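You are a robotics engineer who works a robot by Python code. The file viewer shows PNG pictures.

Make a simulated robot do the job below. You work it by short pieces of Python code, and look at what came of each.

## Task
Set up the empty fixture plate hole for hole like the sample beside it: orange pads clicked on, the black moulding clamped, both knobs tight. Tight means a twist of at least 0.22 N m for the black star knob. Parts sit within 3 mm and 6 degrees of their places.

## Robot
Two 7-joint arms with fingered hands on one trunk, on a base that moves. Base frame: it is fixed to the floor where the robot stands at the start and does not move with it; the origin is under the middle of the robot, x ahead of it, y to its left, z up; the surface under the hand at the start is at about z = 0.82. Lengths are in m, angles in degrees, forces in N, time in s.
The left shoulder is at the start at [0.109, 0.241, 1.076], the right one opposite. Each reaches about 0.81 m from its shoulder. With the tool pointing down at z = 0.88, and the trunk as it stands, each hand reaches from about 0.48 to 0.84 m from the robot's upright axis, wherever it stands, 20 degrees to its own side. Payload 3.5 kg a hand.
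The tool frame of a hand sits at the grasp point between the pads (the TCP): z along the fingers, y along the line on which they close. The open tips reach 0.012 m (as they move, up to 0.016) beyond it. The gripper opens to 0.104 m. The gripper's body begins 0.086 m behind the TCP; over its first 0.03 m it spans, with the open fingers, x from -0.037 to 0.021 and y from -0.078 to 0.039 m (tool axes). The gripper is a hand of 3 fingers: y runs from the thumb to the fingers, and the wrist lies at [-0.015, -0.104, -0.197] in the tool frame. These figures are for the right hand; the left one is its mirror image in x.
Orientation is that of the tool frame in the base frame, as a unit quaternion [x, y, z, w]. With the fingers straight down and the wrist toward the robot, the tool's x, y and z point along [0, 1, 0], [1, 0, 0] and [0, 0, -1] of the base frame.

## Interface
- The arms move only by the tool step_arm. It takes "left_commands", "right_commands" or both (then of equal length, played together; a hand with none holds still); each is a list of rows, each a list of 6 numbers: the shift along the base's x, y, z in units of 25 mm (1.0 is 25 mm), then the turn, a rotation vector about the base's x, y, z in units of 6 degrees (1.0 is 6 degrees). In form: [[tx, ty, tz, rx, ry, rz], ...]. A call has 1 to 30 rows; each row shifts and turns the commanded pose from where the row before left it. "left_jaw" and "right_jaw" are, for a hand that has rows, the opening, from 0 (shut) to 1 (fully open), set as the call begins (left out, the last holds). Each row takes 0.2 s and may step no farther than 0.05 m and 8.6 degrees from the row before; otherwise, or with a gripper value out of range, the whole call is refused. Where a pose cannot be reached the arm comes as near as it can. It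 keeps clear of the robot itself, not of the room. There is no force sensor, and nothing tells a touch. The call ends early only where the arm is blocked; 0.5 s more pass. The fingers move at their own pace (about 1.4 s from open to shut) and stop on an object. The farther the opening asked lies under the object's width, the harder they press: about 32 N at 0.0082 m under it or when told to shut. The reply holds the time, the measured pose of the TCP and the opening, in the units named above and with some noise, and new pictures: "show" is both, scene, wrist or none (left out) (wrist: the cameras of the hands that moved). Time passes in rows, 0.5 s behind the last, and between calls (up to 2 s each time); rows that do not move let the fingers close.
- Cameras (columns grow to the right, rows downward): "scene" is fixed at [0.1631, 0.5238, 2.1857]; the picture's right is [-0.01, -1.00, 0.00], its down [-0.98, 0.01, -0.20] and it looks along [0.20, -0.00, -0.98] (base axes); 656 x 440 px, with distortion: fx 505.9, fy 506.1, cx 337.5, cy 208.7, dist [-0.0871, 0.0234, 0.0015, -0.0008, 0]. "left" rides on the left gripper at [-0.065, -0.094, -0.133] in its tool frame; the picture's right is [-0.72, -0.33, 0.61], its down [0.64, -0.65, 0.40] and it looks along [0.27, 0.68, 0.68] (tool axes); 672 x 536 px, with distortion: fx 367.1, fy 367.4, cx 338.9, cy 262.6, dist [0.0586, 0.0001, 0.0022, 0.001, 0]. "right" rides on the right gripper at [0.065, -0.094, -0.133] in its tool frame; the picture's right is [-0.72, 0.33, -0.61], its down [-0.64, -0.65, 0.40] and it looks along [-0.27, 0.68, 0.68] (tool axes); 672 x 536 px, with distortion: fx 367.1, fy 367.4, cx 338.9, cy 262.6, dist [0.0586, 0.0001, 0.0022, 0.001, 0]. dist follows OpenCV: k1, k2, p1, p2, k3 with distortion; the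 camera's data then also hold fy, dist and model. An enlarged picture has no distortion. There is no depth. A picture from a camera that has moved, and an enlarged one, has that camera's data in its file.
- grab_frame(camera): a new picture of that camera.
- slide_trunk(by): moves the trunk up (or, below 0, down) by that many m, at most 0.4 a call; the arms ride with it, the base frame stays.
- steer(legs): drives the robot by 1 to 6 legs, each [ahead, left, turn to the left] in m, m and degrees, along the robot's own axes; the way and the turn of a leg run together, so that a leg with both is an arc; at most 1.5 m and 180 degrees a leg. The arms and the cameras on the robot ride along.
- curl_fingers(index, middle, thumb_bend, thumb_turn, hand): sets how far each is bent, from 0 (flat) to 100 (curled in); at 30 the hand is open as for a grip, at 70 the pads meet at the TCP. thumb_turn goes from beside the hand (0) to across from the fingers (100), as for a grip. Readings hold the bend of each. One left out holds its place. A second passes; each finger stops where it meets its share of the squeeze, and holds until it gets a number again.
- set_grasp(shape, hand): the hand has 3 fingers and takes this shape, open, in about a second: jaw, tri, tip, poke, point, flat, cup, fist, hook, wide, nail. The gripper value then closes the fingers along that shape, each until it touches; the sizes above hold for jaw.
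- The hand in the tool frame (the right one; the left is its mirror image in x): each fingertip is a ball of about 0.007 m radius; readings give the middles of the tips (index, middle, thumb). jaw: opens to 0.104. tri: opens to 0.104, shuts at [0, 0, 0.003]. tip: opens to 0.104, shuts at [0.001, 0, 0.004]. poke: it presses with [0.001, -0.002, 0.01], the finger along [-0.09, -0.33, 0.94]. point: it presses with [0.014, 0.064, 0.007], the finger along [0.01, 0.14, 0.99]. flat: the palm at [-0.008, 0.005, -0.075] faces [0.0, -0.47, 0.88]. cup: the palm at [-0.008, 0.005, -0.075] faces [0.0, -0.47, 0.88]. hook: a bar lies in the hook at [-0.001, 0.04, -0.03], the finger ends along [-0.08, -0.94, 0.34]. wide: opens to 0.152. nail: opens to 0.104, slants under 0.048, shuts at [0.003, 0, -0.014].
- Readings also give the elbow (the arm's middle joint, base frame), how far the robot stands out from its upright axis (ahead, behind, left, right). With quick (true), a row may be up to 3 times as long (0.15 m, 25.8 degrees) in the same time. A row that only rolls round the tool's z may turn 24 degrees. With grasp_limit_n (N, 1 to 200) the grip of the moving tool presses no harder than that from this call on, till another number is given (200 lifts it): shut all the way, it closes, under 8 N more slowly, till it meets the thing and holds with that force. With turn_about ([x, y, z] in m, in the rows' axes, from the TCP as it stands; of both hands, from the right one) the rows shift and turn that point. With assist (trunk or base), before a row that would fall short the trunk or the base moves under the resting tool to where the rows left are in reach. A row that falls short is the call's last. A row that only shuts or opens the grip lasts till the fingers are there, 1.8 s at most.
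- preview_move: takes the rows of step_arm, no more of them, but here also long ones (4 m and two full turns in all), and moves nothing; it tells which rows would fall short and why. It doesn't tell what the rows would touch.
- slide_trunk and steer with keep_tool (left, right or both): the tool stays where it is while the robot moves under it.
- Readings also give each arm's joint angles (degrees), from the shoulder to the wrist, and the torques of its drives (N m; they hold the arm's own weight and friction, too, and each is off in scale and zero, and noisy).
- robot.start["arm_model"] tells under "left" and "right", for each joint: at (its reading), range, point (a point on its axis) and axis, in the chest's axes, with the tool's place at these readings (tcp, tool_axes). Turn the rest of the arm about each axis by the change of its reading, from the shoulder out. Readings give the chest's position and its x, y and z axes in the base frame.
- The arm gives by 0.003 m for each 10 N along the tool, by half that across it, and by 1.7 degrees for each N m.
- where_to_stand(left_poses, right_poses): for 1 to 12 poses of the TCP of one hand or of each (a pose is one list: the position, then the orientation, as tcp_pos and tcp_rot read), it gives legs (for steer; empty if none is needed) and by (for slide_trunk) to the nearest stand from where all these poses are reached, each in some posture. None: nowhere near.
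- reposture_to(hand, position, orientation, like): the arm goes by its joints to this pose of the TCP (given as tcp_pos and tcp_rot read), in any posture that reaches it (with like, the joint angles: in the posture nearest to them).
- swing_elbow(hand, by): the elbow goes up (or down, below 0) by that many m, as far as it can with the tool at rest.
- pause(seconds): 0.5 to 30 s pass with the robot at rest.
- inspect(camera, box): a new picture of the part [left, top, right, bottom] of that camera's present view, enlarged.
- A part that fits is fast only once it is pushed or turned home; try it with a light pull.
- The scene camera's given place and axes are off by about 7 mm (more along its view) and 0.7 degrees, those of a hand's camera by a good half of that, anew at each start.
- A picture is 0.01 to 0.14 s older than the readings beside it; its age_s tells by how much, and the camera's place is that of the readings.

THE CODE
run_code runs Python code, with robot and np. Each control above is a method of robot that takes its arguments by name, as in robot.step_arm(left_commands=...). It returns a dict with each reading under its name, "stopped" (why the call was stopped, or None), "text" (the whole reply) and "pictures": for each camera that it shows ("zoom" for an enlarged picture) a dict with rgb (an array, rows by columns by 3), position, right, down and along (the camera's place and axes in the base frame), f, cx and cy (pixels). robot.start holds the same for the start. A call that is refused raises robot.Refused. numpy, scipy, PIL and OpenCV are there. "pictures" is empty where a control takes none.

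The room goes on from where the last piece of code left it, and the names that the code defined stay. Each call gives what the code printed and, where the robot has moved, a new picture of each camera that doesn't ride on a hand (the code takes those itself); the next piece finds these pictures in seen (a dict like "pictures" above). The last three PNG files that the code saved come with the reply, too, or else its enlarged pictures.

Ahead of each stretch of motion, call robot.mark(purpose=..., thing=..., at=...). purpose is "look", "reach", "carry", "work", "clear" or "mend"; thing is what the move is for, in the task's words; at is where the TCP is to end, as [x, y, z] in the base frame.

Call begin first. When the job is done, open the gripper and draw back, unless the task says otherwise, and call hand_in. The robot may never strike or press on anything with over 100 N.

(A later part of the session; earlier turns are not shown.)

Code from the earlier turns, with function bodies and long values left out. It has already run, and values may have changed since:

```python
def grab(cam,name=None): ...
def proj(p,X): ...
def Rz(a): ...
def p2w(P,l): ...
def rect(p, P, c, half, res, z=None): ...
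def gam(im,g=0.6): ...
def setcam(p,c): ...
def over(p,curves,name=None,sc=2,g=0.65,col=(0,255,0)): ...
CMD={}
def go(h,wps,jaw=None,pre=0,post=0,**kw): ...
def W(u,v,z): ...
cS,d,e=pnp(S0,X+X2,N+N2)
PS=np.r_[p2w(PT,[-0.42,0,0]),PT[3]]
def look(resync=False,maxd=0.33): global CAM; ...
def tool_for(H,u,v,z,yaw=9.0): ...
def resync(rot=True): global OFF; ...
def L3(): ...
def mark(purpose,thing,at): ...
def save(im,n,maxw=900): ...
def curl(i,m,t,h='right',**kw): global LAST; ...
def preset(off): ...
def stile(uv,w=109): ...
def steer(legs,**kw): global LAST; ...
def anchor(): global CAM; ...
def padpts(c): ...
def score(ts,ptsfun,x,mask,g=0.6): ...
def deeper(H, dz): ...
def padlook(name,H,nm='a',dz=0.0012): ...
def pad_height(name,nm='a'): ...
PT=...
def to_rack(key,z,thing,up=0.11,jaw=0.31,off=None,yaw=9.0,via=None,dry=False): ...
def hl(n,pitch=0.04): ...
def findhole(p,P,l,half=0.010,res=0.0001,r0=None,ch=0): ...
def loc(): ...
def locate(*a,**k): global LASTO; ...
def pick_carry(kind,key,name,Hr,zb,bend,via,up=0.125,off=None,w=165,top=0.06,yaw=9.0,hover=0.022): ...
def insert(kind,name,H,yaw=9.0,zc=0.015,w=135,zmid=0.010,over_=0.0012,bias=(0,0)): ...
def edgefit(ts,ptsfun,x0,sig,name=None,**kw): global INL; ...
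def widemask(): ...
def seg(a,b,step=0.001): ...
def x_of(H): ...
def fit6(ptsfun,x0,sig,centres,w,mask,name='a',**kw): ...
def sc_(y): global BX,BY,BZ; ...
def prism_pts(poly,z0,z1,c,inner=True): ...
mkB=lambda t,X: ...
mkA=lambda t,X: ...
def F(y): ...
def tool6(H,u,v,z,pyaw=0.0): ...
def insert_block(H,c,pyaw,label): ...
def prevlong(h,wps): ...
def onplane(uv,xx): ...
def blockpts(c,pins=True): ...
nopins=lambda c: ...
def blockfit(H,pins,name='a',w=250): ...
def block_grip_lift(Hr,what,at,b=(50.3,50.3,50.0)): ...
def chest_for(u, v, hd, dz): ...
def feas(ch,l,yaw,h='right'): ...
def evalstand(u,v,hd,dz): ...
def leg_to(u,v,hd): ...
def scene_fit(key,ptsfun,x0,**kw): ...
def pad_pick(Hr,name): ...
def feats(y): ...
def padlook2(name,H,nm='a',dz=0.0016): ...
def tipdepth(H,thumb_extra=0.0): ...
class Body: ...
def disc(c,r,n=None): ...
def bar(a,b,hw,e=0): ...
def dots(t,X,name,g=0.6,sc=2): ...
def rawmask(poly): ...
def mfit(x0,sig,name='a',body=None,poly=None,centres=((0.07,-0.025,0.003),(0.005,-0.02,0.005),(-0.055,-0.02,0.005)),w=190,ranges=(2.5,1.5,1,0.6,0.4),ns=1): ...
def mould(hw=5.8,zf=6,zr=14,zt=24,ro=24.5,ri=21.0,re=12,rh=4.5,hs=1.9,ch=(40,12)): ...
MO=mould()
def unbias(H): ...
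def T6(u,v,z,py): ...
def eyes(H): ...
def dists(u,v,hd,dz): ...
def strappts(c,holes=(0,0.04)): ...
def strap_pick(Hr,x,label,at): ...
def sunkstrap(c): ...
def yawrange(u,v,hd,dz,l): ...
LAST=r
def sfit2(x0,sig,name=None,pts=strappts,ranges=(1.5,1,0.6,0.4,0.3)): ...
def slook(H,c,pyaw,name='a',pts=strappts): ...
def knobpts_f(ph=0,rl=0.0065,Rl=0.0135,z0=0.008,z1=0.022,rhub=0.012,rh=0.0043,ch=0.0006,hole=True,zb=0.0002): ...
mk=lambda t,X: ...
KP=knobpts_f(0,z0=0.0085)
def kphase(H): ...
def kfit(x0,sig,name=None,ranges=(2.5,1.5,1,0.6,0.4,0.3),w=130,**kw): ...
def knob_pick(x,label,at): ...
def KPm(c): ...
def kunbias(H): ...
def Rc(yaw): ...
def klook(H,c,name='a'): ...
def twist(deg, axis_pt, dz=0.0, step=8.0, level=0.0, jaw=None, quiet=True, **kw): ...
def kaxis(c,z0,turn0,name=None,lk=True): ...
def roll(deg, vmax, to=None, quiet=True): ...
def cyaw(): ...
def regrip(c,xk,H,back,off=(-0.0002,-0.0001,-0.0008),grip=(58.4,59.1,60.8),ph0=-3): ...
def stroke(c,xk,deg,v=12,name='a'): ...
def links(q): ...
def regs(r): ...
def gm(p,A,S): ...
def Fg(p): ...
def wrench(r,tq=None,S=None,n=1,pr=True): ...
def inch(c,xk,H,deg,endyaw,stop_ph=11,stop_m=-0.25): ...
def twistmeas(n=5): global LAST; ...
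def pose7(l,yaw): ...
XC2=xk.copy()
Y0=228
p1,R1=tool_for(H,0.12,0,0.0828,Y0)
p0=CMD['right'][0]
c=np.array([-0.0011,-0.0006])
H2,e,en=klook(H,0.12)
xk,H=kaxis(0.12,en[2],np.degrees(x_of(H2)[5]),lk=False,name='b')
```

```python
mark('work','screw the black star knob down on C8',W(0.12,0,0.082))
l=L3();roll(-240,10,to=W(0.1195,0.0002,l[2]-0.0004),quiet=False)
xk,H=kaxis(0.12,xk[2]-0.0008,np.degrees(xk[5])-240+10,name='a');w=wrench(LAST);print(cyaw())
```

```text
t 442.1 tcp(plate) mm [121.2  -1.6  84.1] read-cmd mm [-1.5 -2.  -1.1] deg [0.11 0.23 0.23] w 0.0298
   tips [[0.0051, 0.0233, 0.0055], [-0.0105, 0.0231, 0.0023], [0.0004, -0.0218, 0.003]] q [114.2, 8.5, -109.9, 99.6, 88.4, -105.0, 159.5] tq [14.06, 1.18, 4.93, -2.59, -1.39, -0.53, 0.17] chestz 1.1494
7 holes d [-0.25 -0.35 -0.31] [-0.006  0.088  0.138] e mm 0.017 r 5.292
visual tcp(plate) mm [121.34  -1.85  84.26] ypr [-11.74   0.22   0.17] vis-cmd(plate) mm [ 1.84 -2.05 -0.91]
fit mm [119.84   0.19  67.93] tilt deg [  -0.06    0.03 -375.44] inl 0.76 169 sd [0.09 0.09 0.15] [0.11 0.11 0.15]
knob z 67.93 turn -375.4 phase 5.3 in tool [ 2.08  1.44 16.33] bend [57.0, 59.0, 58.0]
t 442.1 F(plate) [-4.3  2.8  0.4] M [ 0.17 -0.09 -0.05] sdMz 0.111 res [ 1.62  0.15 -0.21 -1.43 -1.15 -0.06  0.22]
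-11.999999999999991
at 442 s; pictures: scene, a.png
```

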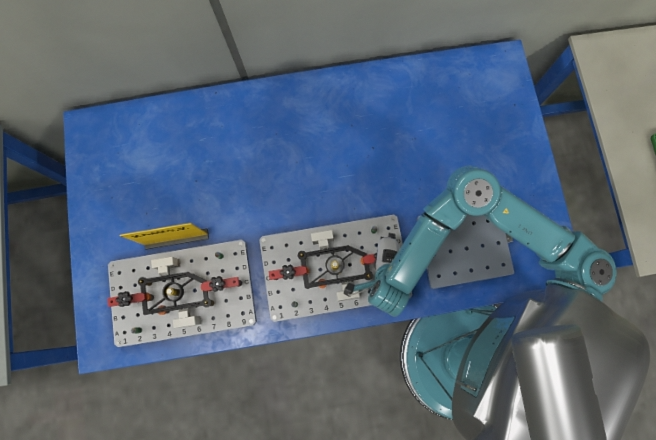

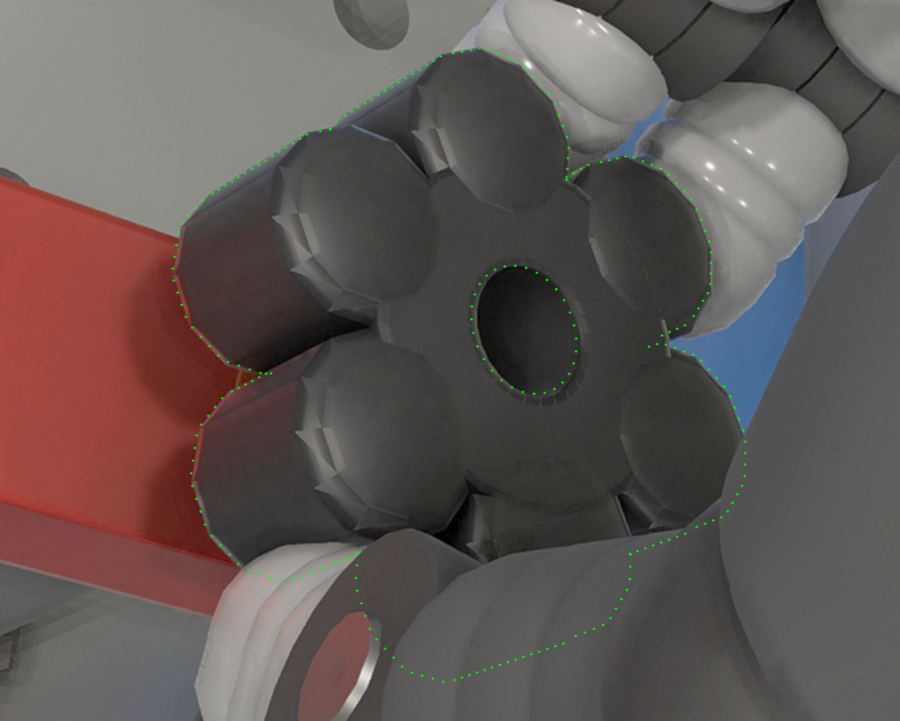

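```python
OFF8=(-0.0006,0.0003,-0.0002)
for k in range(4):
    ph=kphase(H);ph0=max(0.0,cyaw()+240+ph-237)
    if ph0>7: print('phase drift',ph0);break
    ok,xk,H=regrip(0.12,xk,H,240,ph0=ph0,off=OFF8);y=cyaw()%360
    if not ok: break
    xk,H=stroke(0.12,xk,y+12);w=wrench(LAST)
    if kphase(H)>11 or kphase(H)<-8 or LAST['stopped']: break
```

```text
9 holes d [-1.57 -0.1   0.05] [ 0.033 -0.021 -0.02 ] e mm 0.017 r 5.32
visual tcp(plate) mm [120.97   0.83  85.25] ypr [-126.86   -0.23    0.07] vis-cmd(plate) mm [ 1.57  0.53 -0.78]
fit mm [120.06   0.02  67.93] tilt deg [   0.03    0.02 -375.21] inl 0.64 183 sd [0.05 0.11 0.14] [0.11 0.11 0.16]
knob z 67.93 turn -375.2 phase 0.7 in tool [-1.25 -0.12 17.32] bend [49.0, 49.0, 47.0]
t 453.3 tcp(plate) mm [120.4  -0.6  85.6] read-cmd mm [-0.8 -1.1 -0.4] deg [ 0.14 -0.18 -0.18] w 0.0308
   tips [[0.0045, 0.0219, 0.005], [-0.0112, 0.0206, 0.0039], [-0.0006, -0.0233, 0.0024]] q [114.6, 8.4, -110.0, 99.3, 88.8, -105.3, 159.6] tq [13.17, 1.19, 5.26, -2.35, -1.33, -0.25, 0.22] chestz 1.1468
7 holes d [ 0.54 -1.42  0.66] [ 0.047 -0.004  0.036] e mm 0.015 r 5.291
visual tcp(plate) mm [121.37  -0.25  85.31] ypr [-12.19  -0.1    0.2 ] vis-cmd(plate) mm [ 1.97 -0.55 -0.72]
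fit mm [119.98   0.18  66.91] tilt deg [  -0.08    0.05 -612.14] inl 0.63 169 sd [0.09 0.08 0.14] [0.11 0.1  0.16]
knob z 66.91 turn -612.1 phase 9.0 in tool [ 1.38 -0.14 18.4 ] bend [58.0, 59.0, 59.0]
t 453.3 F(plate) [-4.4  2.  -0.6] M [ 0.16  0.02 -0.07] sdMz 0.112 res [ 0.7   0.14  0.13 -1.16 -1.09  0.23  0.27]
11 holes d [-0.1  -0.65 -0.14] [-0.054  0.009 -0.075] e mm 0.015 r 5.312
visual tcp(plate) mm [119.63   1.43  84.16] ypr [-123.17   -0.34   -0.21] vis-cmd(plate) mm [ 0.23  1.13 -0.85]
fit mm [120.11   0.05  67.11] tilt deg [   0.03    0.02 -613.01] inl 0.73 185 sd [0.05 0.11 0.14] [0.11 0.11 0.15]
knob z 67.11 turn -613.0 phase -0.8 in tool [-0.64  1.18 17.06] bend [49.0, 49.0, 50.0]
t 464.3 tcp(plate) mm [120.6  -0.9  84.7] read-cmd mm [-1.  -1.4 -0.3] deg [-0.07  0.09 -0.09] w 0.0305
   tips [[0.0051, 0.0231, 0.0042], [-0.0112, 0.0234, 0.0049], [-0.0011, -0.0216, 0.0033]] q [112.8, 8.2, -109.6, 98.3, 87.5, -105.7, 159.0] tq [13.98, 1.05, 5.24, -2.06, -0.74, -0.6, 0.06] chestz 1.153
7 holes d [-0.09 -0.95 -0.07] [ 0.062 -0.032 -0.032] e mm 0.017 r 5.292
visual tcp(plate) mm [120.27  -1.2   84.1 ] ypr [-12.09  -0.06  -0.06] vis-cmd(plate) mm [ 0.87 -1.5  -0.91]
fit mm [119.9    0.21  66.15] tilt deg [  -0.09    0.03 -853.32] inl 0.73 167 sd [0.1  0.09 0.14] [0.11 0.11 0.16]
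knob z 66.15 turn -853.3 phase 7.8 in tool [ 0.87  1.17 17.95] bend [58.0, 58.0, 60.0]
t 464.3 F(plate) [-2.3  1.4  1.5] M [ 0.01 -0.14 -0.1 ] sdMz 0.112 res [ 1.43  0.08  0.07 -0.96 -0.5  -0.13  0.11]
12 holes d [-0.19 -0.79  0.21] [ 0.021 -0.019 -0.005] e mm 0.018 r 5.34
visual tcp(plate) mm [120.54   0.7   84.41] ypr [-123.96   -0.38   -0.24] vis-cmd(plate) mm [1.14 0.4  0.16]
fit mm [120.19   0.03  66.28] tilt deg [   0.04    0.03 -852.76] inl 0.73 190 sd [0.05 0.11 0.14] [0.11 0.11 0.14]
knob z 66.28 turn -852.8 phase 0.2 in tool [-0.66  0.08 18.13] bend [49.0, 49.0, 50.0]
t 475.3 tcp(plate) mm [122.   -0.5  83.8] read-cmd mm [-0.4 -2.7 -0.5] deg [-0.22  0.27  0.07] w 0.0311
   tips [[0.0073, 0.0216, 0.0045], [-0.0122, 0.021, 0.0043], [-0.0013, -0.0231, 0.004]] q [112.8, 8.6, -109.7, 98.7, 87.4, -105.4, 159.0] tq [13.6, 0.97, 5.32, -1.98, -0.86, -0.6, 0.06] chestz 1.1534
7 holes d [ 0.26 -0.66  0.12] [ 0.069 -0.024  0.092] e mm 0.015 r 5.293
visual tcp(plate) mm [121.2   -0.27  83.38] ypr [-11.96   0.14  -0.08] vis-cmd(plate) mm [ 1.8  -0.57 -0.87]
fit mm [119.93   0.19  65.29] tilt deg [   -0.09     0.03 -1093.11] inl 0.76 170 sd [0.1  0.09 0.15] [0.11 0.11 0.16]
knob z 65.29 turn -1093.1 phase 7.9 in tool [ 1.38  0.01 18.08] bend [58.0, 59.0, 61.0]
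t 475.3 F(plate) [-2.4  1.4  1.1] M [ 0.09 -0.1  -0.05] sdMz 0.112 res [ 1.05  0.02  0.14 -0.89 -0.62 -0.13  0.11]
11 holes d [-0.25  0.04  0.03] [ 0.015 -0.076  0.032] e mm 0.021 r 5.35
visual tcp(plate) mm [120.19   1.38  82.86] ypr [-124.13   -0.43   -0.1 ] vis-cmd(plate) mm [ 0.79  1.08 -0.54]
fit mm [120.16   0.05  65.49] tilt deg [    0.03     0.02 -1093.39] inl 0.73 185 sd [0.05 0.11 0.14] [0.11 0.11 0.14]
knob z 65.49 turn -1093.4 phase -0.3 in tool [-0.96  0.76 17.37] bend [49.0, 49.0, 50.0]
t 486.4 tcp(plate) mm [121.3   0.2  82.8] read-cmd mm [ 0.2 -1.9 -0.6] deg [-0.16  0.02 -0.34] w 0.0321
   tips [[0.0057, 0.0223, 0.0033], [-0.0125, 0.0204, 0.0045], [0.0004, -0.0241, 0.0044]] q [113.3, 8.6, -109.5, 98.9, 87.9, -105.9, 159.2] tq [12.38, 1.81, 4.52, -2.27, -0.95, -0.46, 0.02] chestz 1.149
7 holes d [-0.04 -1.14  1.2 ] [-0.058  0.042  0.073] e mm 0.016 r 5.294
visual tcp(plate) mm [121.55  -0.29  83.09] ypr [-12.14  -0.06  -0.18] vis-cmd(plate) mm [ 2.15 -0.59 -0.3 ]
fit mm [119.93   0.22  64.45] tilt deg [   -0.09     0.04 -1334.02] inl 0.78 169 sd [0.1  0.09 0.15] [0.11 0.11 0.15]
knob z 64.45 turn -1334.0 phase 7.1 in tool [ 1.75 -0.14 18.63] bend [58.0, 59.0, 60.0]
t 486.4 F(plate) [-2.9  3.4 -2. ] M [-0.05 -0.14 -0.03] sdMz 0.112 res [-0.17  0.81 -0.64 -1.16 -0.72  0.02  0.07]
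at 486 s; pictures: scene, b.png, a.png
```

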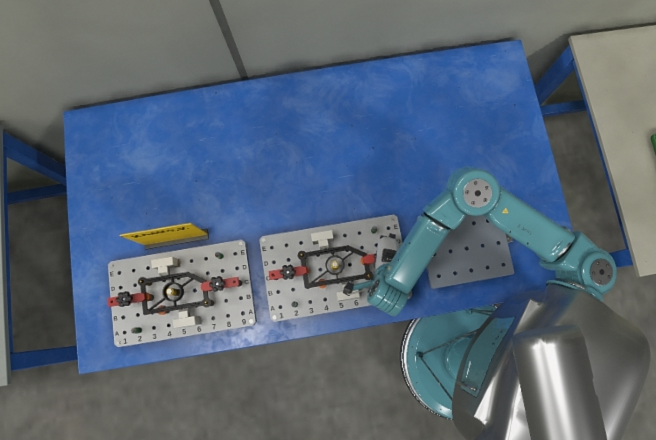

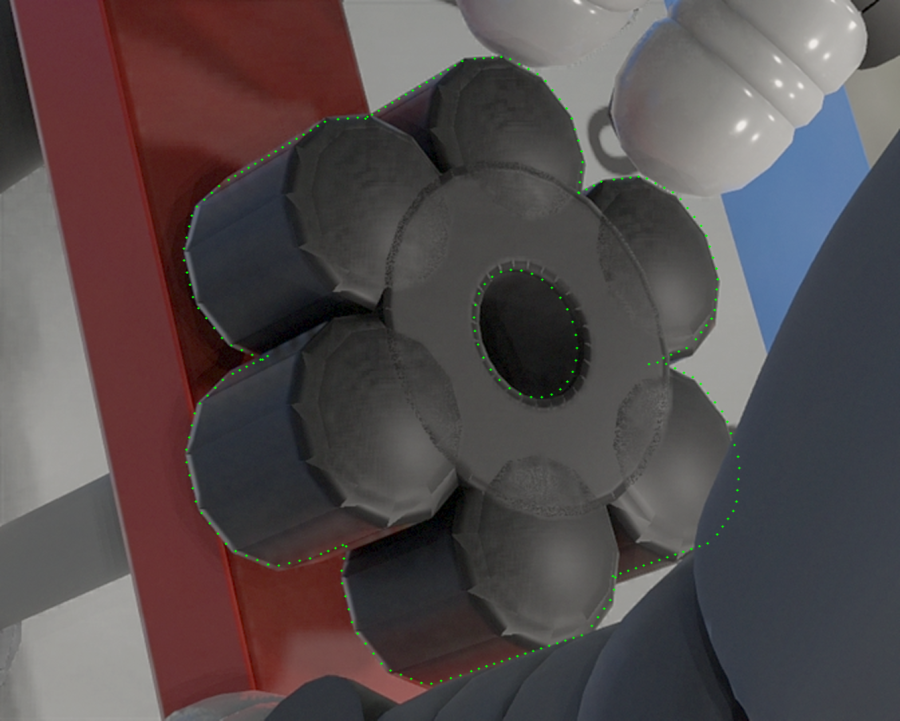

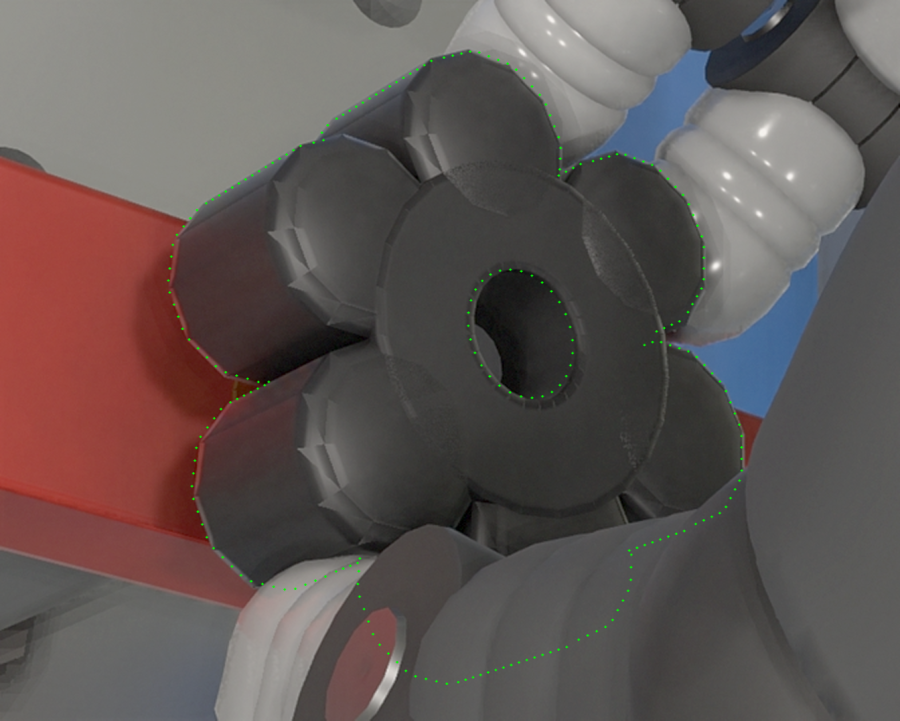

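```python
ok,xk,H=regrip(0.12,xk,H,240,ph0=0,off=OFF8,grip=(59.2,59.9,61.6));y=cyaw()%360
if ok:
    xk,H=stroke(0.12,xk,170);w=wrench(LAST)
    if abs(kphase(H))<11 and w[5]>-0.3:
        xk,H=stroke(0.12,xk,y-170+12,v=8);w=wrench(LAST)
print(cyaw())
```

```text
9 holes d [ 0.18 -0.57 -0.26] [-0.038  0.084  0.048] e mm 0.014 r 5.335
visual tcp(plate) mm [120.36   1.67  81.88] ypr [-124.91   -0.32   -0.1 ] vis-cmd(plate) mm [ 0.96  1.37 -0.68]
fit mm [120.14   0.07  64.61] tilt deg [    0.02     0.01 -1336.3 ] inl 0.76 184 sd [0.05 0.11 0.14] [0.11 0.11 0.13]
knob z 64.61 turn -1336.3 phase -2.4 in tool [-1.28  0.86 17.28] bend [49.0, 49.0, 50.0]
t 496.2 tcp(plate) mm [117.5   0.6  81. ] read-cmd mm [ 0.   1.9 -1.6] deg [ 0.04 -0.36  0.17] w 0.0297
   tips [[0.0069, 0.0218, 0.0036], [-0.0105, 0.0211, 0.0033], [0.002, -0.0222, 0.003]] q [117.0, 31.4, -114.3, 126.2, 53.4, -71.7, 99.9] tq [12.69, 0.68, 5.95, -1.02, -0.73, -0.12, -0.08] chestz 1.1517
10 holes d [-0.7  -0.02  0.61] [-0.001 -0.041 -0.047] e mm 0.014 r 5.236
visual tcp(plate) mm [119.33   0.54  81.77] ypr [65.3  -0.24 -0.23] vis-cmd(plate) mm [-0.07  0.24 -0.78]
fit mm [119.8   -0.08  63.94] tilt deg [   -0.04    -0.06 -1509.37] inl 0.83 162 sd [0.07 0.11 0.15] [0.11 0.11 0.15]
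knob z 63.94 turn -1509.4 phase -5.7 in tool [ 0.33 -0.81 17.83] bend [58.0, 60.0, 60.0]
t 496.2 F(plate) [0.7 1.2 2.8] M [-0.16  0.01  0.11] sdMz 0.121 res [ 1.59  0.66  0.39 -0.28 -0.19 -0.1  -0.03]
t 498.7 tcp(plate) mm [119.    1.1  84.1] read-cmd mm [0.7 0.5 1.5] deg [-0.18 -0.14 -0.09] w 0.0307
   tips [[0.006, 0.0221, 0.0036], [-0.0087, 0.0234, 0.0053], [-0.0038, -0.0227, 0.0034]] q [112.3, 8.4, -109.3, 98.2, 87.0, -106.2, 158.9] tq [14.33, 2.52, 5.2, -2.75, -1.41, -0.73, 0.2] chestz 1.1522
7 holes d [-0.05 -0.1   1.  ] [ 0.033 -0.031 -0.019] e mm 0.017 r 5.292
visual tcp(plate) mm [120.51  -0.14  83.08] ypr [-12.06  -0.22  -0.19] vis-cmd(plate) mm [ 1.11 -0.44  0.53]
fit mm [119.9   0.2  63.7] tilt deg [   -0.08     0.02 -1566.13] inl 0.75 177 sd [0.1  0.08 0.15] [0.11 0.11 0.17]
knob z 63.70 turn -1566.1 phase 14.9 in tool [ 0.75  0.02 19.38] bend [58.0, 57.0, 63.0]
t 498.7 F(plate) [-3.7  4.6  1.6] M [-0.11 -0.05 -0.1 ] sdMz 0.113 res [ 1.76  1.52  0.01 -1.69 -1.17 -0.26  0.25]
-12.000000000000005
at 499 s; pictures: scene, b.png, a.png
```

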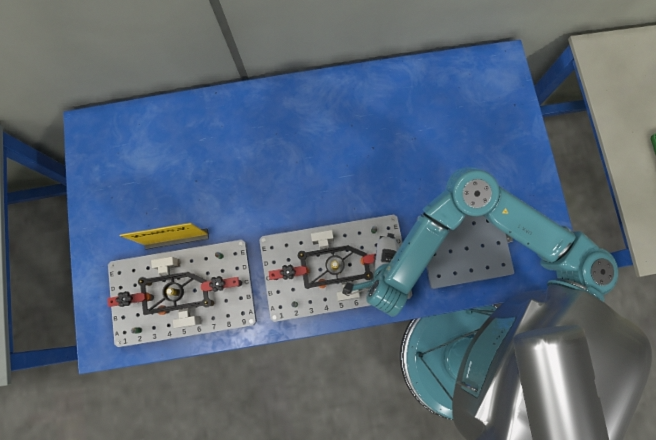

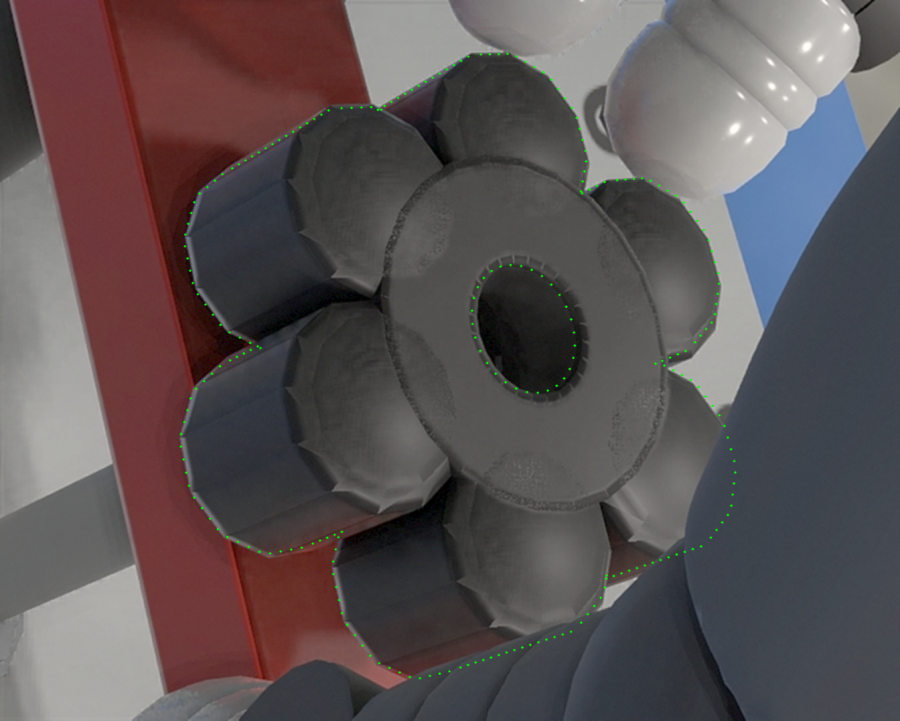

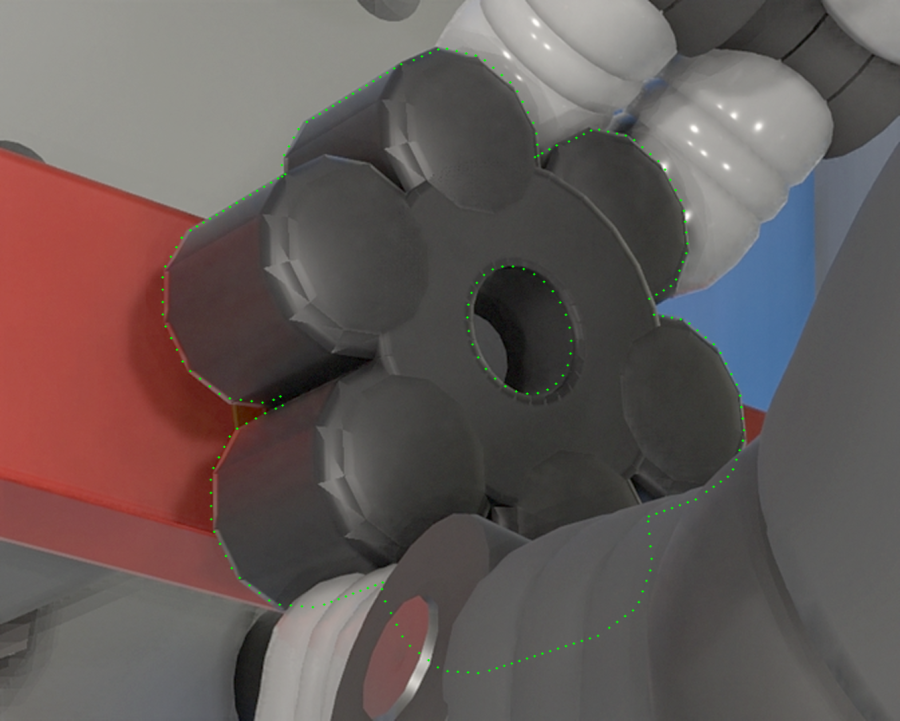

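```python
ok,xk,H=regrip(0.12,xk,H,120,ph0=11,off=(-0.0003,0.0,0.0),grip=(62,62.5,64.5));print(cyaw());wrench(LAST)
mark('work','tighten the black star knob on C8',CMD['right'][0])
if ok:
    roll(-36,8,quiet=False);m=twistmeas(2)
    xk,H=kaxis(0.12,xk[2],np.degrees(xk[5])-24,name='a')
```

```text
6 holes d [ 0.89 -0.05  0.06] [ 0.122 -0.012  0.04 ] e mm 0.005 r 5.226
visual tcp(plate) mm [121.57   0.37  82.68] ypr [112.14  -0.16  -0.15] vis-cmd(plate) mm [1.87 0.37 0.69]
fit mm [120.    -0.19  63.75] tilt deg [   -0.01    -0.04 -1569.02] inl 0.63 202 sd [0.11 0.05 0.13] [0.11 0.1  0.13]
knob z 63.75 turn -1569.0 phase 7.8 in tool [ 0.24  1.61 18.94] bend [49.0, 49.0, 50.0]
111.93168685050418
t 503.5 F(plate) [ 2.2 -2.2 -1.3] M [-0.16 -0.03  0.05] sdMz 0.135 res [-1.07 -0.6  -0.8   1.47  0.6   0.13  0.11]
t 505.0 tcp(plate) mm [119.4   3.9  81.8] read-cmd mm [ 3.8  0.9 -0.2] deg [ 0.54 -0.3   0.06] w 0.0271
   tips [[0.0066, 0.0197, 0.0052], [-0.0124, 0.0174, 0.0065], [-0.0024, -0.0221, 0.0029]] q [120.4, 34.7, -117.7, 127.2, 53.0, -61.8, 90.3] tq [10.22, -1.47, 6.4, 0.28, -0.43, 0.97, 0.25] chestz 1.1474
[[0.28, -0.43, 0.97, 0.25], [-0.06, -0.44, 1.13, 0.22], [-0.38, -0.47, 1.15, 0.25]]
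F(tool) [4.8 0.4 0.4] Mxy [0.05 0.04] TWIST cw 0.113 +- 0.075 res [-0.35 -1.24  1.13  0.81  0.05  1.02  0.29]
8 holes d [ 0.33  0.02 -0.47] [-0.082  0.038 -0.001] e mm 0.013 r 5.234
visual tcp(plate) mm [121.21   2.13  82.19] ypr [76.04 -0.61 -0.23] vis-cmd(plate) mm [1.51 2.13 0.2 ]
fit mm [119.85  -0.07  63.55] tilt deg [   -0.02    -0.08 -1601.21] inl 0.75 174 sd [0.08 0.1  0.13] [0.11 0.11 0.17]
knob z 63.55 turn -1601.2 phase 11.8 in tool [ 2.63  0.2  18.64] bend [59.0, 61.0, 59.0]
at 506 s; pictures: scene, b.png, a.png
```

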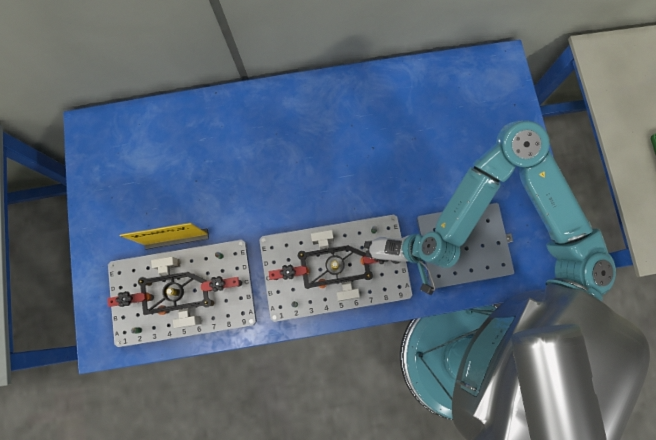

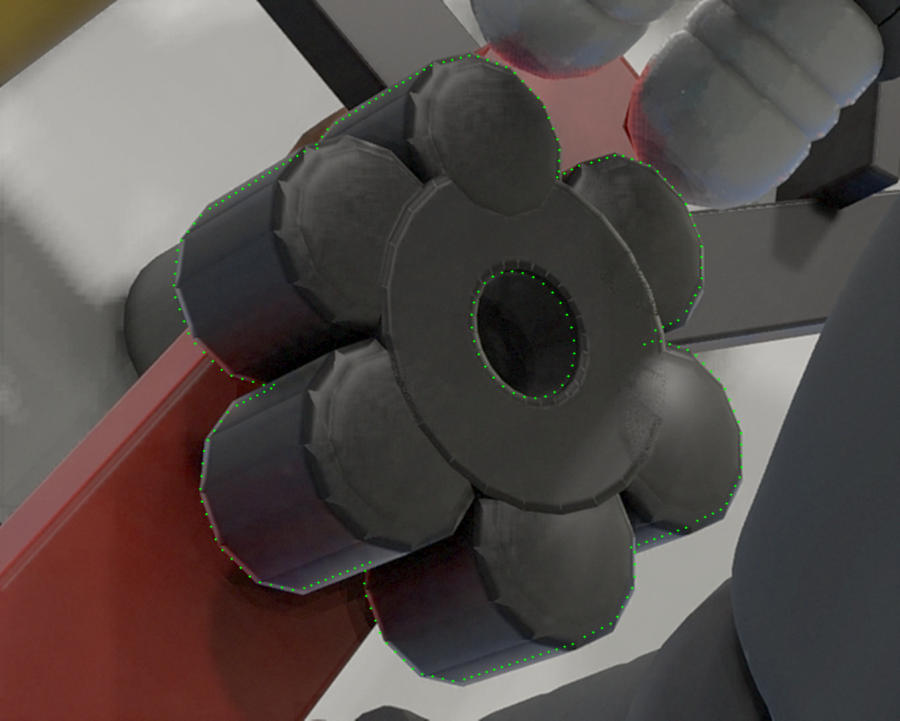

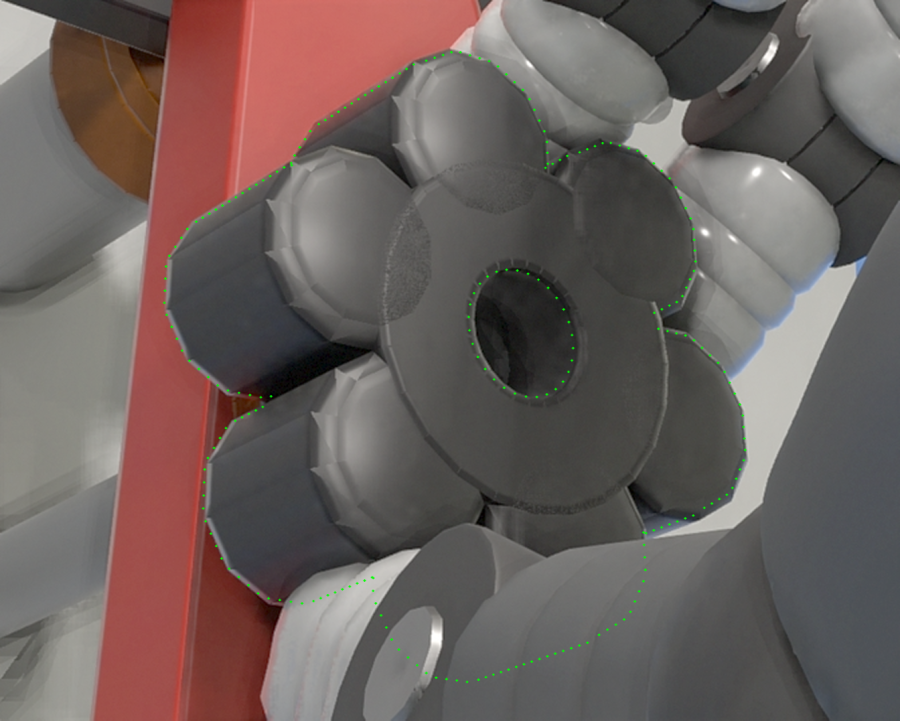

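```python
roll(-40,8,quiet=False);m=twistmeas(2)
xk,H=kaxis(0.12,xk[2],np.degrees(xk[5])-30,name='a')
```

```text
t 507.5 tcp(plate) mm [120.4   1.   82.6] read-cmd mm [ 1.1 -0.6  0.6] deg [-0.05 -0.36  0.32] w 0.0272
   tips [[0.0066, 0.0197, 0.0052], [-0.0109, 0.0175, 0.0061], [-0.0039, -0.0211, 0.002]] q [117.7, 20.5, -113.0, 120.8, 64.5, -88.9, 126.6] tq [12.37, -0.03, 6.44, -1.96, -1.29, 0.09, 0.34] chestz 1.1479
[[-1.96, -1.29, 0.09, 0.34], [-1.7, -1.2, 0.24, 0.32], [-1.89, -1.22, 0.23, 0.28]]
F(tool) [ 4.4  0.8 -0.6] Mxy [ 0.04 -0.08] TWIST cw 0.248 +- 0.076 res [ 1.02 -0.69  1.23 -0.88 -0.74  0.46  0.37]
8 holes d [ 1.46 -1.43 -0.25] [ 0.015  0.064 -0.033] e mm 0.018 r 5.242
visual tcp(plate) mm [121.77   0.38  82.1 ] ypr [36.28 -0.47 -0.24] vis-cmd(plate) mm [2.07 0.38 0.11]
fit mm [119.91   0.06  63.5 ] tilt deg [   -0.08    -0.01 -1636.14] inl 0.68 181 sd [0.04 0.12 0.13] [0.1  0.11 0.14]
knob z 63.50 turn -1636.1 phase 16.6 in tool [ 1.88  0.41 18.6 ] bend [59.0, 60.0, 59.0]
at 508 s; pictures: scene, a.png
```

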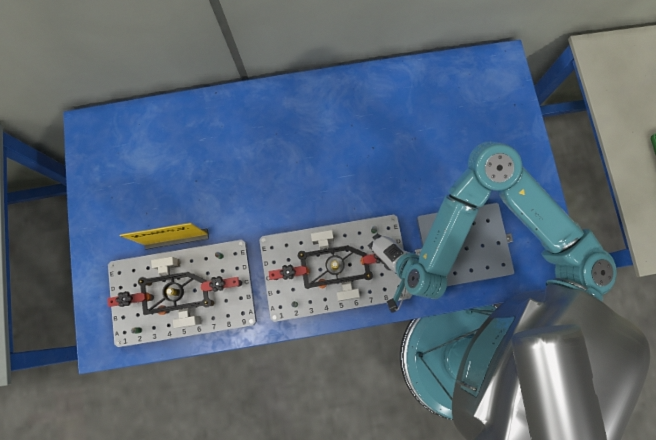

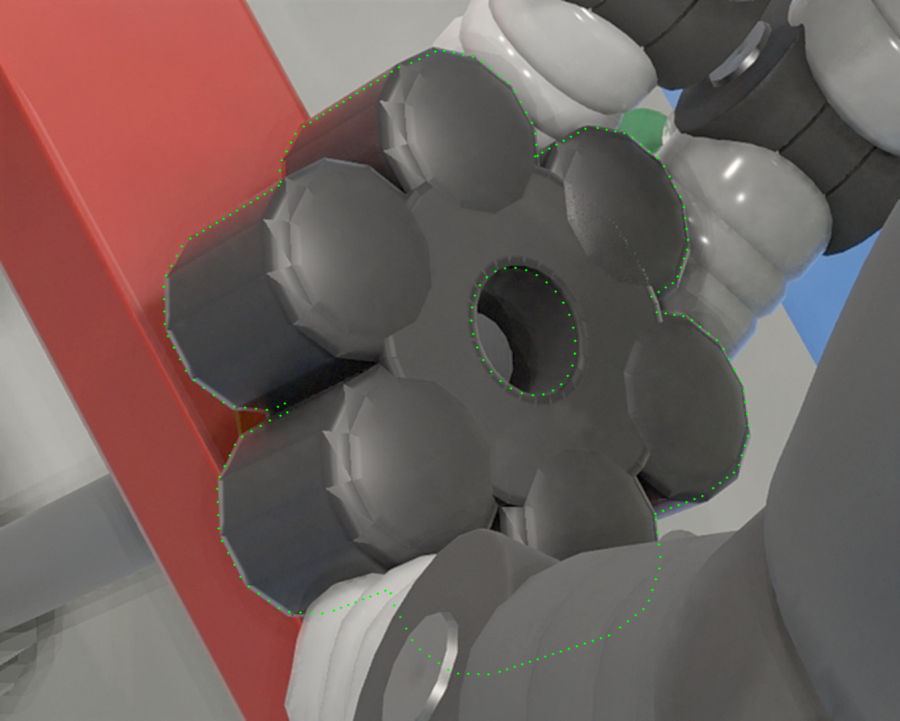

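```python
roll(-36,8,quiet=False);m=twistmeas(3)
xk,H=kaxis(0.12,xk[2],np.degrees(xk[5])-26,name='a')
```

```text
t 509.8 tcp(plate) mm [119.3   0.   82.2] read-cmd mm [-0.   0.4  0.2] deg [-0.16 -0.32  1.2 ] w 0.0266
   tips [[0.0077, 0.02, 0.0047], [-0.0109, 0.0175, 0.0061], [-0.0079, -0.0192, 0.0006]] q [114.1, 10.9, -109.5, 105.3, 81.1, -103.4, 150.8] tq [12.51, 1.01, 5.21, -2.51, -0.93, -0.26, 0.39] chestz 1.1474
[[-2.51, -0.93, -0.26, 0.39], [-2.13, -0.59, -0.42, 0.33], [-2.1, -0.63, -0.47, 0.31], [-1.96, -0.71, -0.45, 0.28]]
F(tool) [2.8 1.1 0.7] Mxy [-0.06  0.03] TWIST cw 0.396 +- 0.068 res [ 0.34  0.66 -0.12 -1.14 -0.4   0.04  0.38]
8 holes d [ 0.31 -0.83  1.27] [0.013 0.029 0.02 ] e mm 0.018 r 5.268
visual tcp(plate) mm [120.13  -0.24  81.83] ypr [ 0.84 -0.09 -0.19] vis-cmd(plate) mm [ 0.43 -0.24 -0.17]
fit mm [119.98   0.08  63.37] tilt deg [   -0.07     0.03 -1660.83] inl 0.66 191 sd [0.08 0.09 0.13] [0.11 0.11 0.15]
knob z 63.37 turn -1660.8 phase 27.3 in tool [ 0.26  0.27 18.46] bend [59.0, 61.0, 59.0]
at 512 s; pictures: scene, a.png
```

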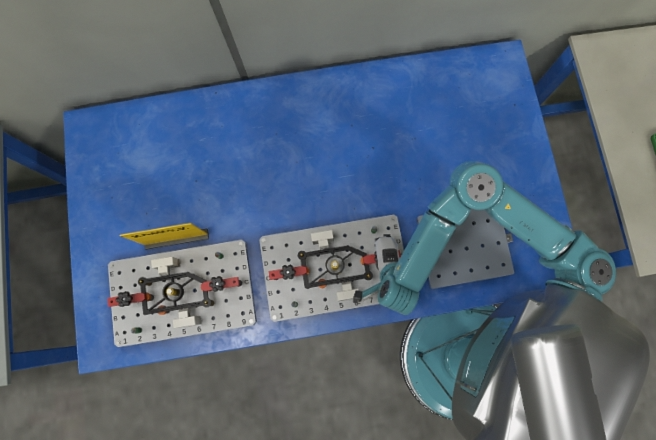

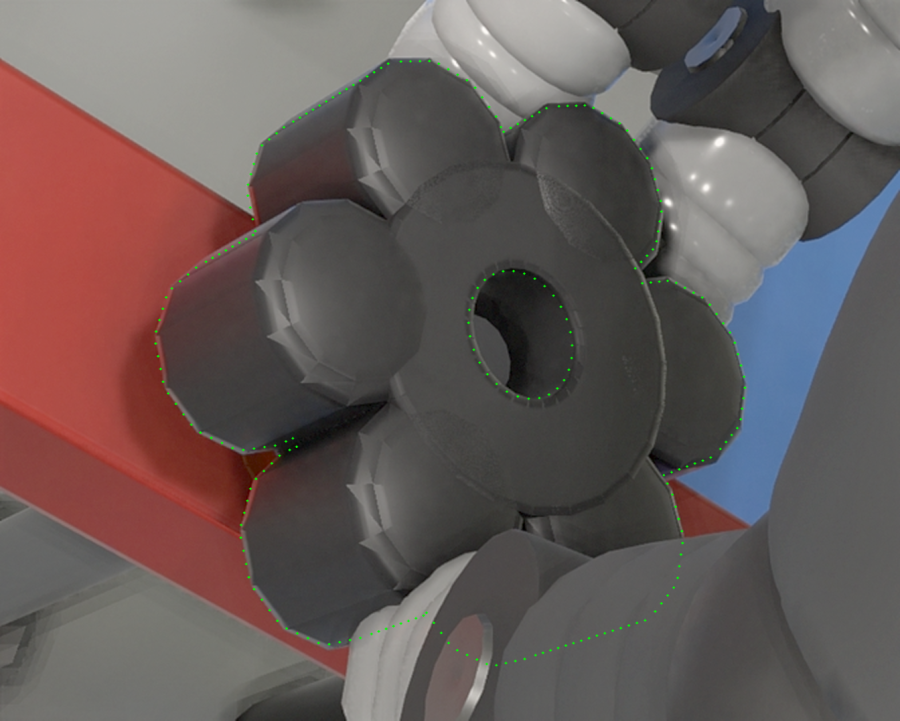

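```python
l=L3();pend=W(0.36,0.16,0.17)
mark('clear','black star knob on C8',pend)
curl(48,48,49)
xk,H=kaxis(0.12,xk[2],np.degrees(xk[5]),name=None);XC8=xk.copy()
wps=[(W(l[0],l[1],0.118),None,0.02),(W(0.16,0.04,0.15),6,0.04),(pend,25,0.045)]
prevlong('right',wps)
go('right',wps[:1],quiet=True)
look();f=setcam(grab('right'),CAM);over(f,[],'b',g=0.6)
go('right',wps[1:],jaw=1.0)
ims=[]
for P_ in (PS,PT):
    t=stile(proj(cS,p2w(P_,[0,0,0.03])),w=170);im,U,V=rect(t,P_,[0,0,0.03],(0.2,0.118),0.00037);ims.append(gam(im,0.6))
save(np.vstack(ims),'a',maxw=1100)
```

```text
t 512.7 tcp(plate) mm [118.9   0.8  81.9] read-cmd mm [ 0.7  0.9 -0.1] deg [-0.08  0.08  0.07] w 0.0571
   tips [[0.0073, 0.0361, 0.0043], [-0.0109, 0.0359, 0.0039], [-0.0018, -0.0357, 0.0028]] q [113.9, 11.1, -109.2, 104.7, 81.6, -103.4, 151.0] tq [11.92, 0.68, 4.99, -1.33, -0.3, -0.44, -0.07] chestz 1.1474
   bend [48.0, 48.0, 49.0, 100.0] None
7 holes d [-1.28 -0.5   0.35] [-0.006 -0.01   0.001] e mm 0.016 r 5.27
visual tcp(plate) mm [118.84   0.63  81.89] ypr [ 0.06  0.12 -0.12] vis-cmd(plate) mm [-0.86  0.63 -0.11]
fit mm [119.95  -0.    63.5 ] tilt deg [   -0.02     0.02 -1659.16] inl 0.64 188 sd [0.08 0.09 0.13] [0.1  0.11 0.15]
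knob z 63.50 turn -1659.2 phase 29.8 in tool [-1.15 -0.41 18.4 ] bend [48.0, 48.0, 49.0]
right hand would fall short: row 3 (row 3: joint 4 at its end (1 is at the shoulder); short by 0.046 m and 4.0 degrees; the last pose is in reach with the trunk moved by 0.05 m; with assist the robot looks for a place from which the rows are in reach)
right fingertips at the last pose, as now bent (base frame): [[0.533, 0.22, 1.005], [0.54, 0.203, 1.005], [0.471, 0.181, 1.006]]
6 holes d [-0.23  0.12  0.39] [-0.006  0.028  0.071] e mm 0.014 r 5.241
visual tcp(plate) mm [118.52   0.6  117.54] ypr [ 0.07  0.09 -0.17] vis-cmd(plate) mm [-1.18  0.6  -0.46]
t 516.5 tcp(plate) mm [327.7 146.  167.8] read-cmd mm [-18.8  29.7  -2.2] deg [-0.35  0.09 -2.57] w 0.0951
   tips [[0.0067, 0.0594, 0.0031], [-0.0112, 0.059, 0.0038], [0.0009, -0.0589, 0.0013]] q [140.1, 74.9, -117.8, 143.8, 69.0, -97.7, 102.1] tq [5.9, -5.08, 4.71, -1.42, -0.48, -0.15, -0.03] chestz 1.1516
at 517 s; pictures: scene, b.png, a.png
```

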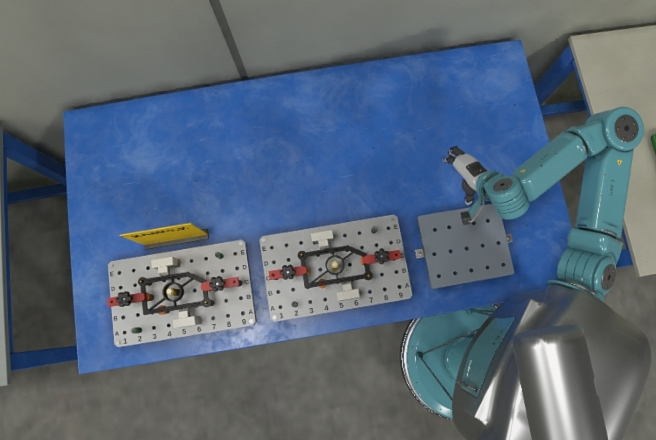

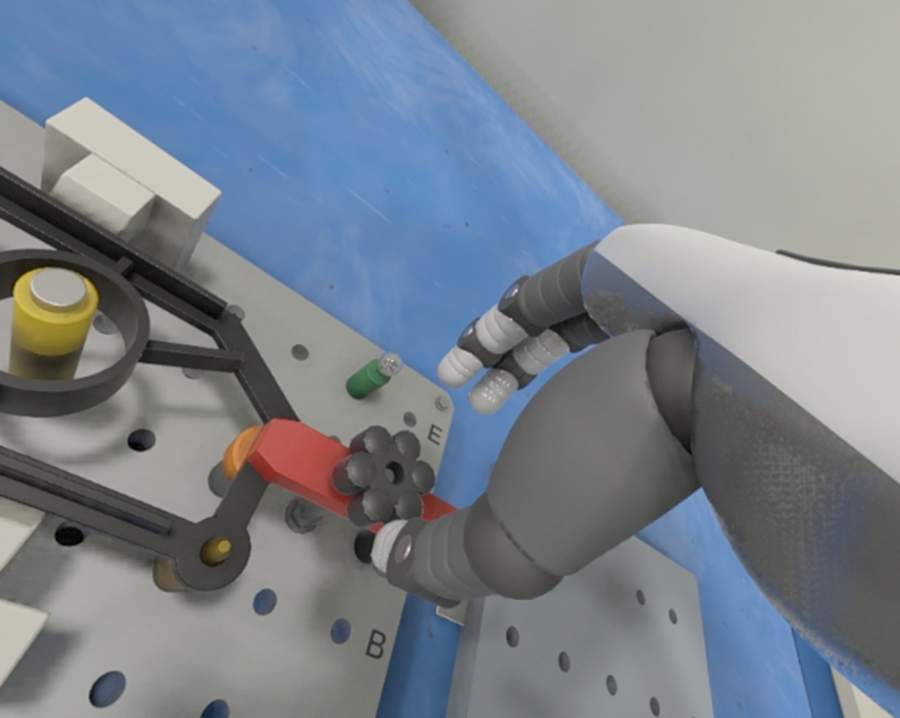

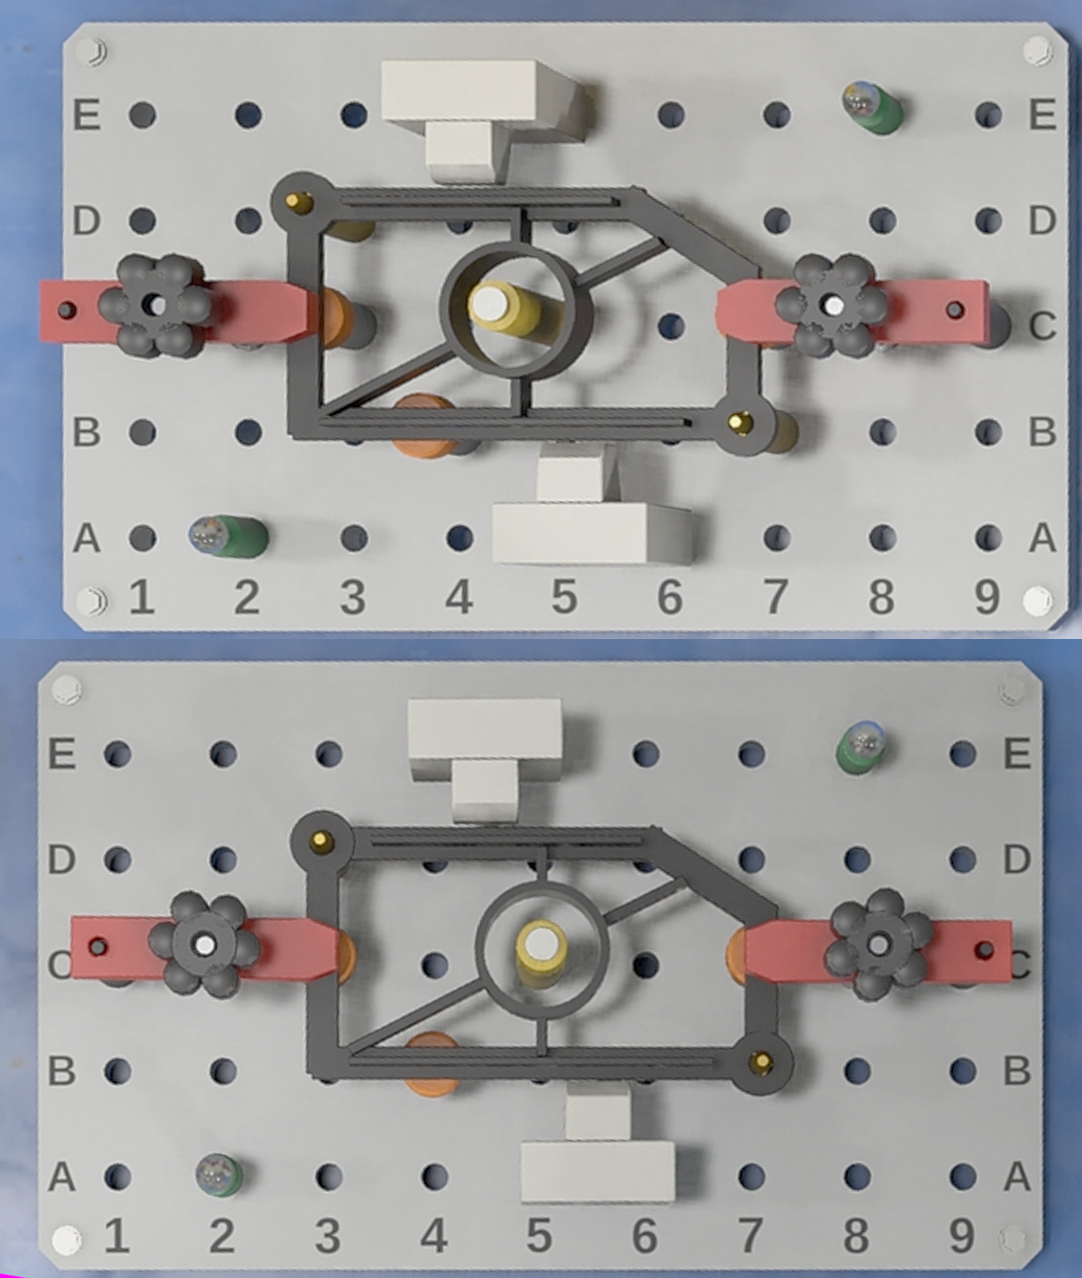

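```python
sg=[0.003,0.003,0.00005,0.001,0.001,0.1]
for c,xx in ((-0.12,XC2),(0.12,XC8)):
    t=stile(proj(cS,W(c,0,0.07)),w=60)
    print('knob',c,'last turn',round(np.degrees(xx[5])%60,1),end='  ');edgefit(t,KP,[c,0,0.0635,0,0,np.radians(np.degrees(xx[5])%60)],sg,ranges=(1.5,1,0.6),ns=1)
    def sp(cc): 
        P,T=strappts(cc,holes=(0.04,));k=np.abs(P[:,0])>0.024;return P[k],T[k]
    print('strap',c,end='  ');edgefit(t,sp,[c,0,0.0517,0,0,0 if c>0 else np.pi],sg,ranges=(1.5,1,0.6),ns=1)
t=stile(proj(cS,W(0,0,0.05)),w=109);print('moulding',end='  ');edgefit(t,MO,[0,0,0.0456,0,0,0],sg,ranges=(1.5,1,0.6),ns=1)
a=robot.start['pictures']['scene']['rgb'];b=grab('scene')['rgb'];save(np.vstack([a,b]),'a')
print(LAST['right_gripper_width'],LAST['left_gripper_width'],LAST['left_tcp_pos'])
```

```text
knob -0.12 last turn 53.7  fit mm [-120.01    0.08   63.52] tilt deg [-0.05 -0.05 53.92] inl 0.41 303 sd [0.03 0.03 0.05] [0.06 0.06 0.08]
strap -0.12  fit mm [-119.72    0.72   51.69] tilt deg [  0.05  -0.02 179.39] inl 0.64 262 sd [0.02 0.02 0.05] [0.05 0.06 0.03]
knob 0.12 last turn 20.8  fit mm [120.04   0.34  63.51] tilt deg [-0.06  0.03 20.45] inl 0.41 305 sd [0.03 0.03 0.05] [0.06 0.06 0.09]
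strap 0.12  fit mm [119.98  -0.33  51.67] tilt deg [ 0.05  0.04 -0.06] inl 0.53 262 sd [0.03 0.02 0.05] [0.05 0.06 0.03]
moulding  fit mm [ 0.41 -0.07 45.63] tilt deg [ 0.16 -0.1   0.02] inl 0.49 1527 sd [0.01 0.01 0.05] [0.04 0.04 0.01]
0.0951 0.1034 [-0.1986, 0.579, 1.2404]
at 521 s; pictures: a.png
```

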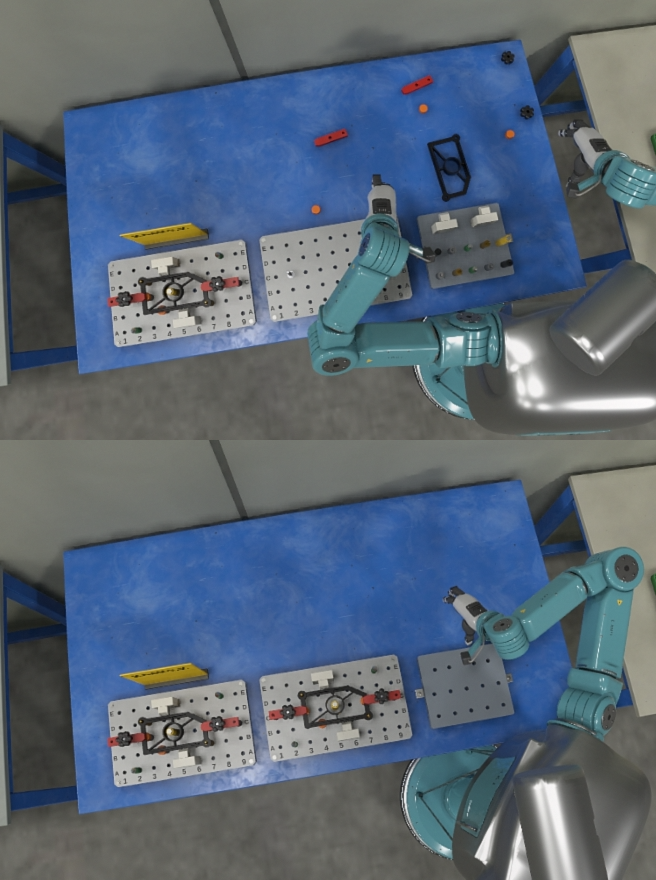

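Request:
hand_in()

```text
Handed in.
```

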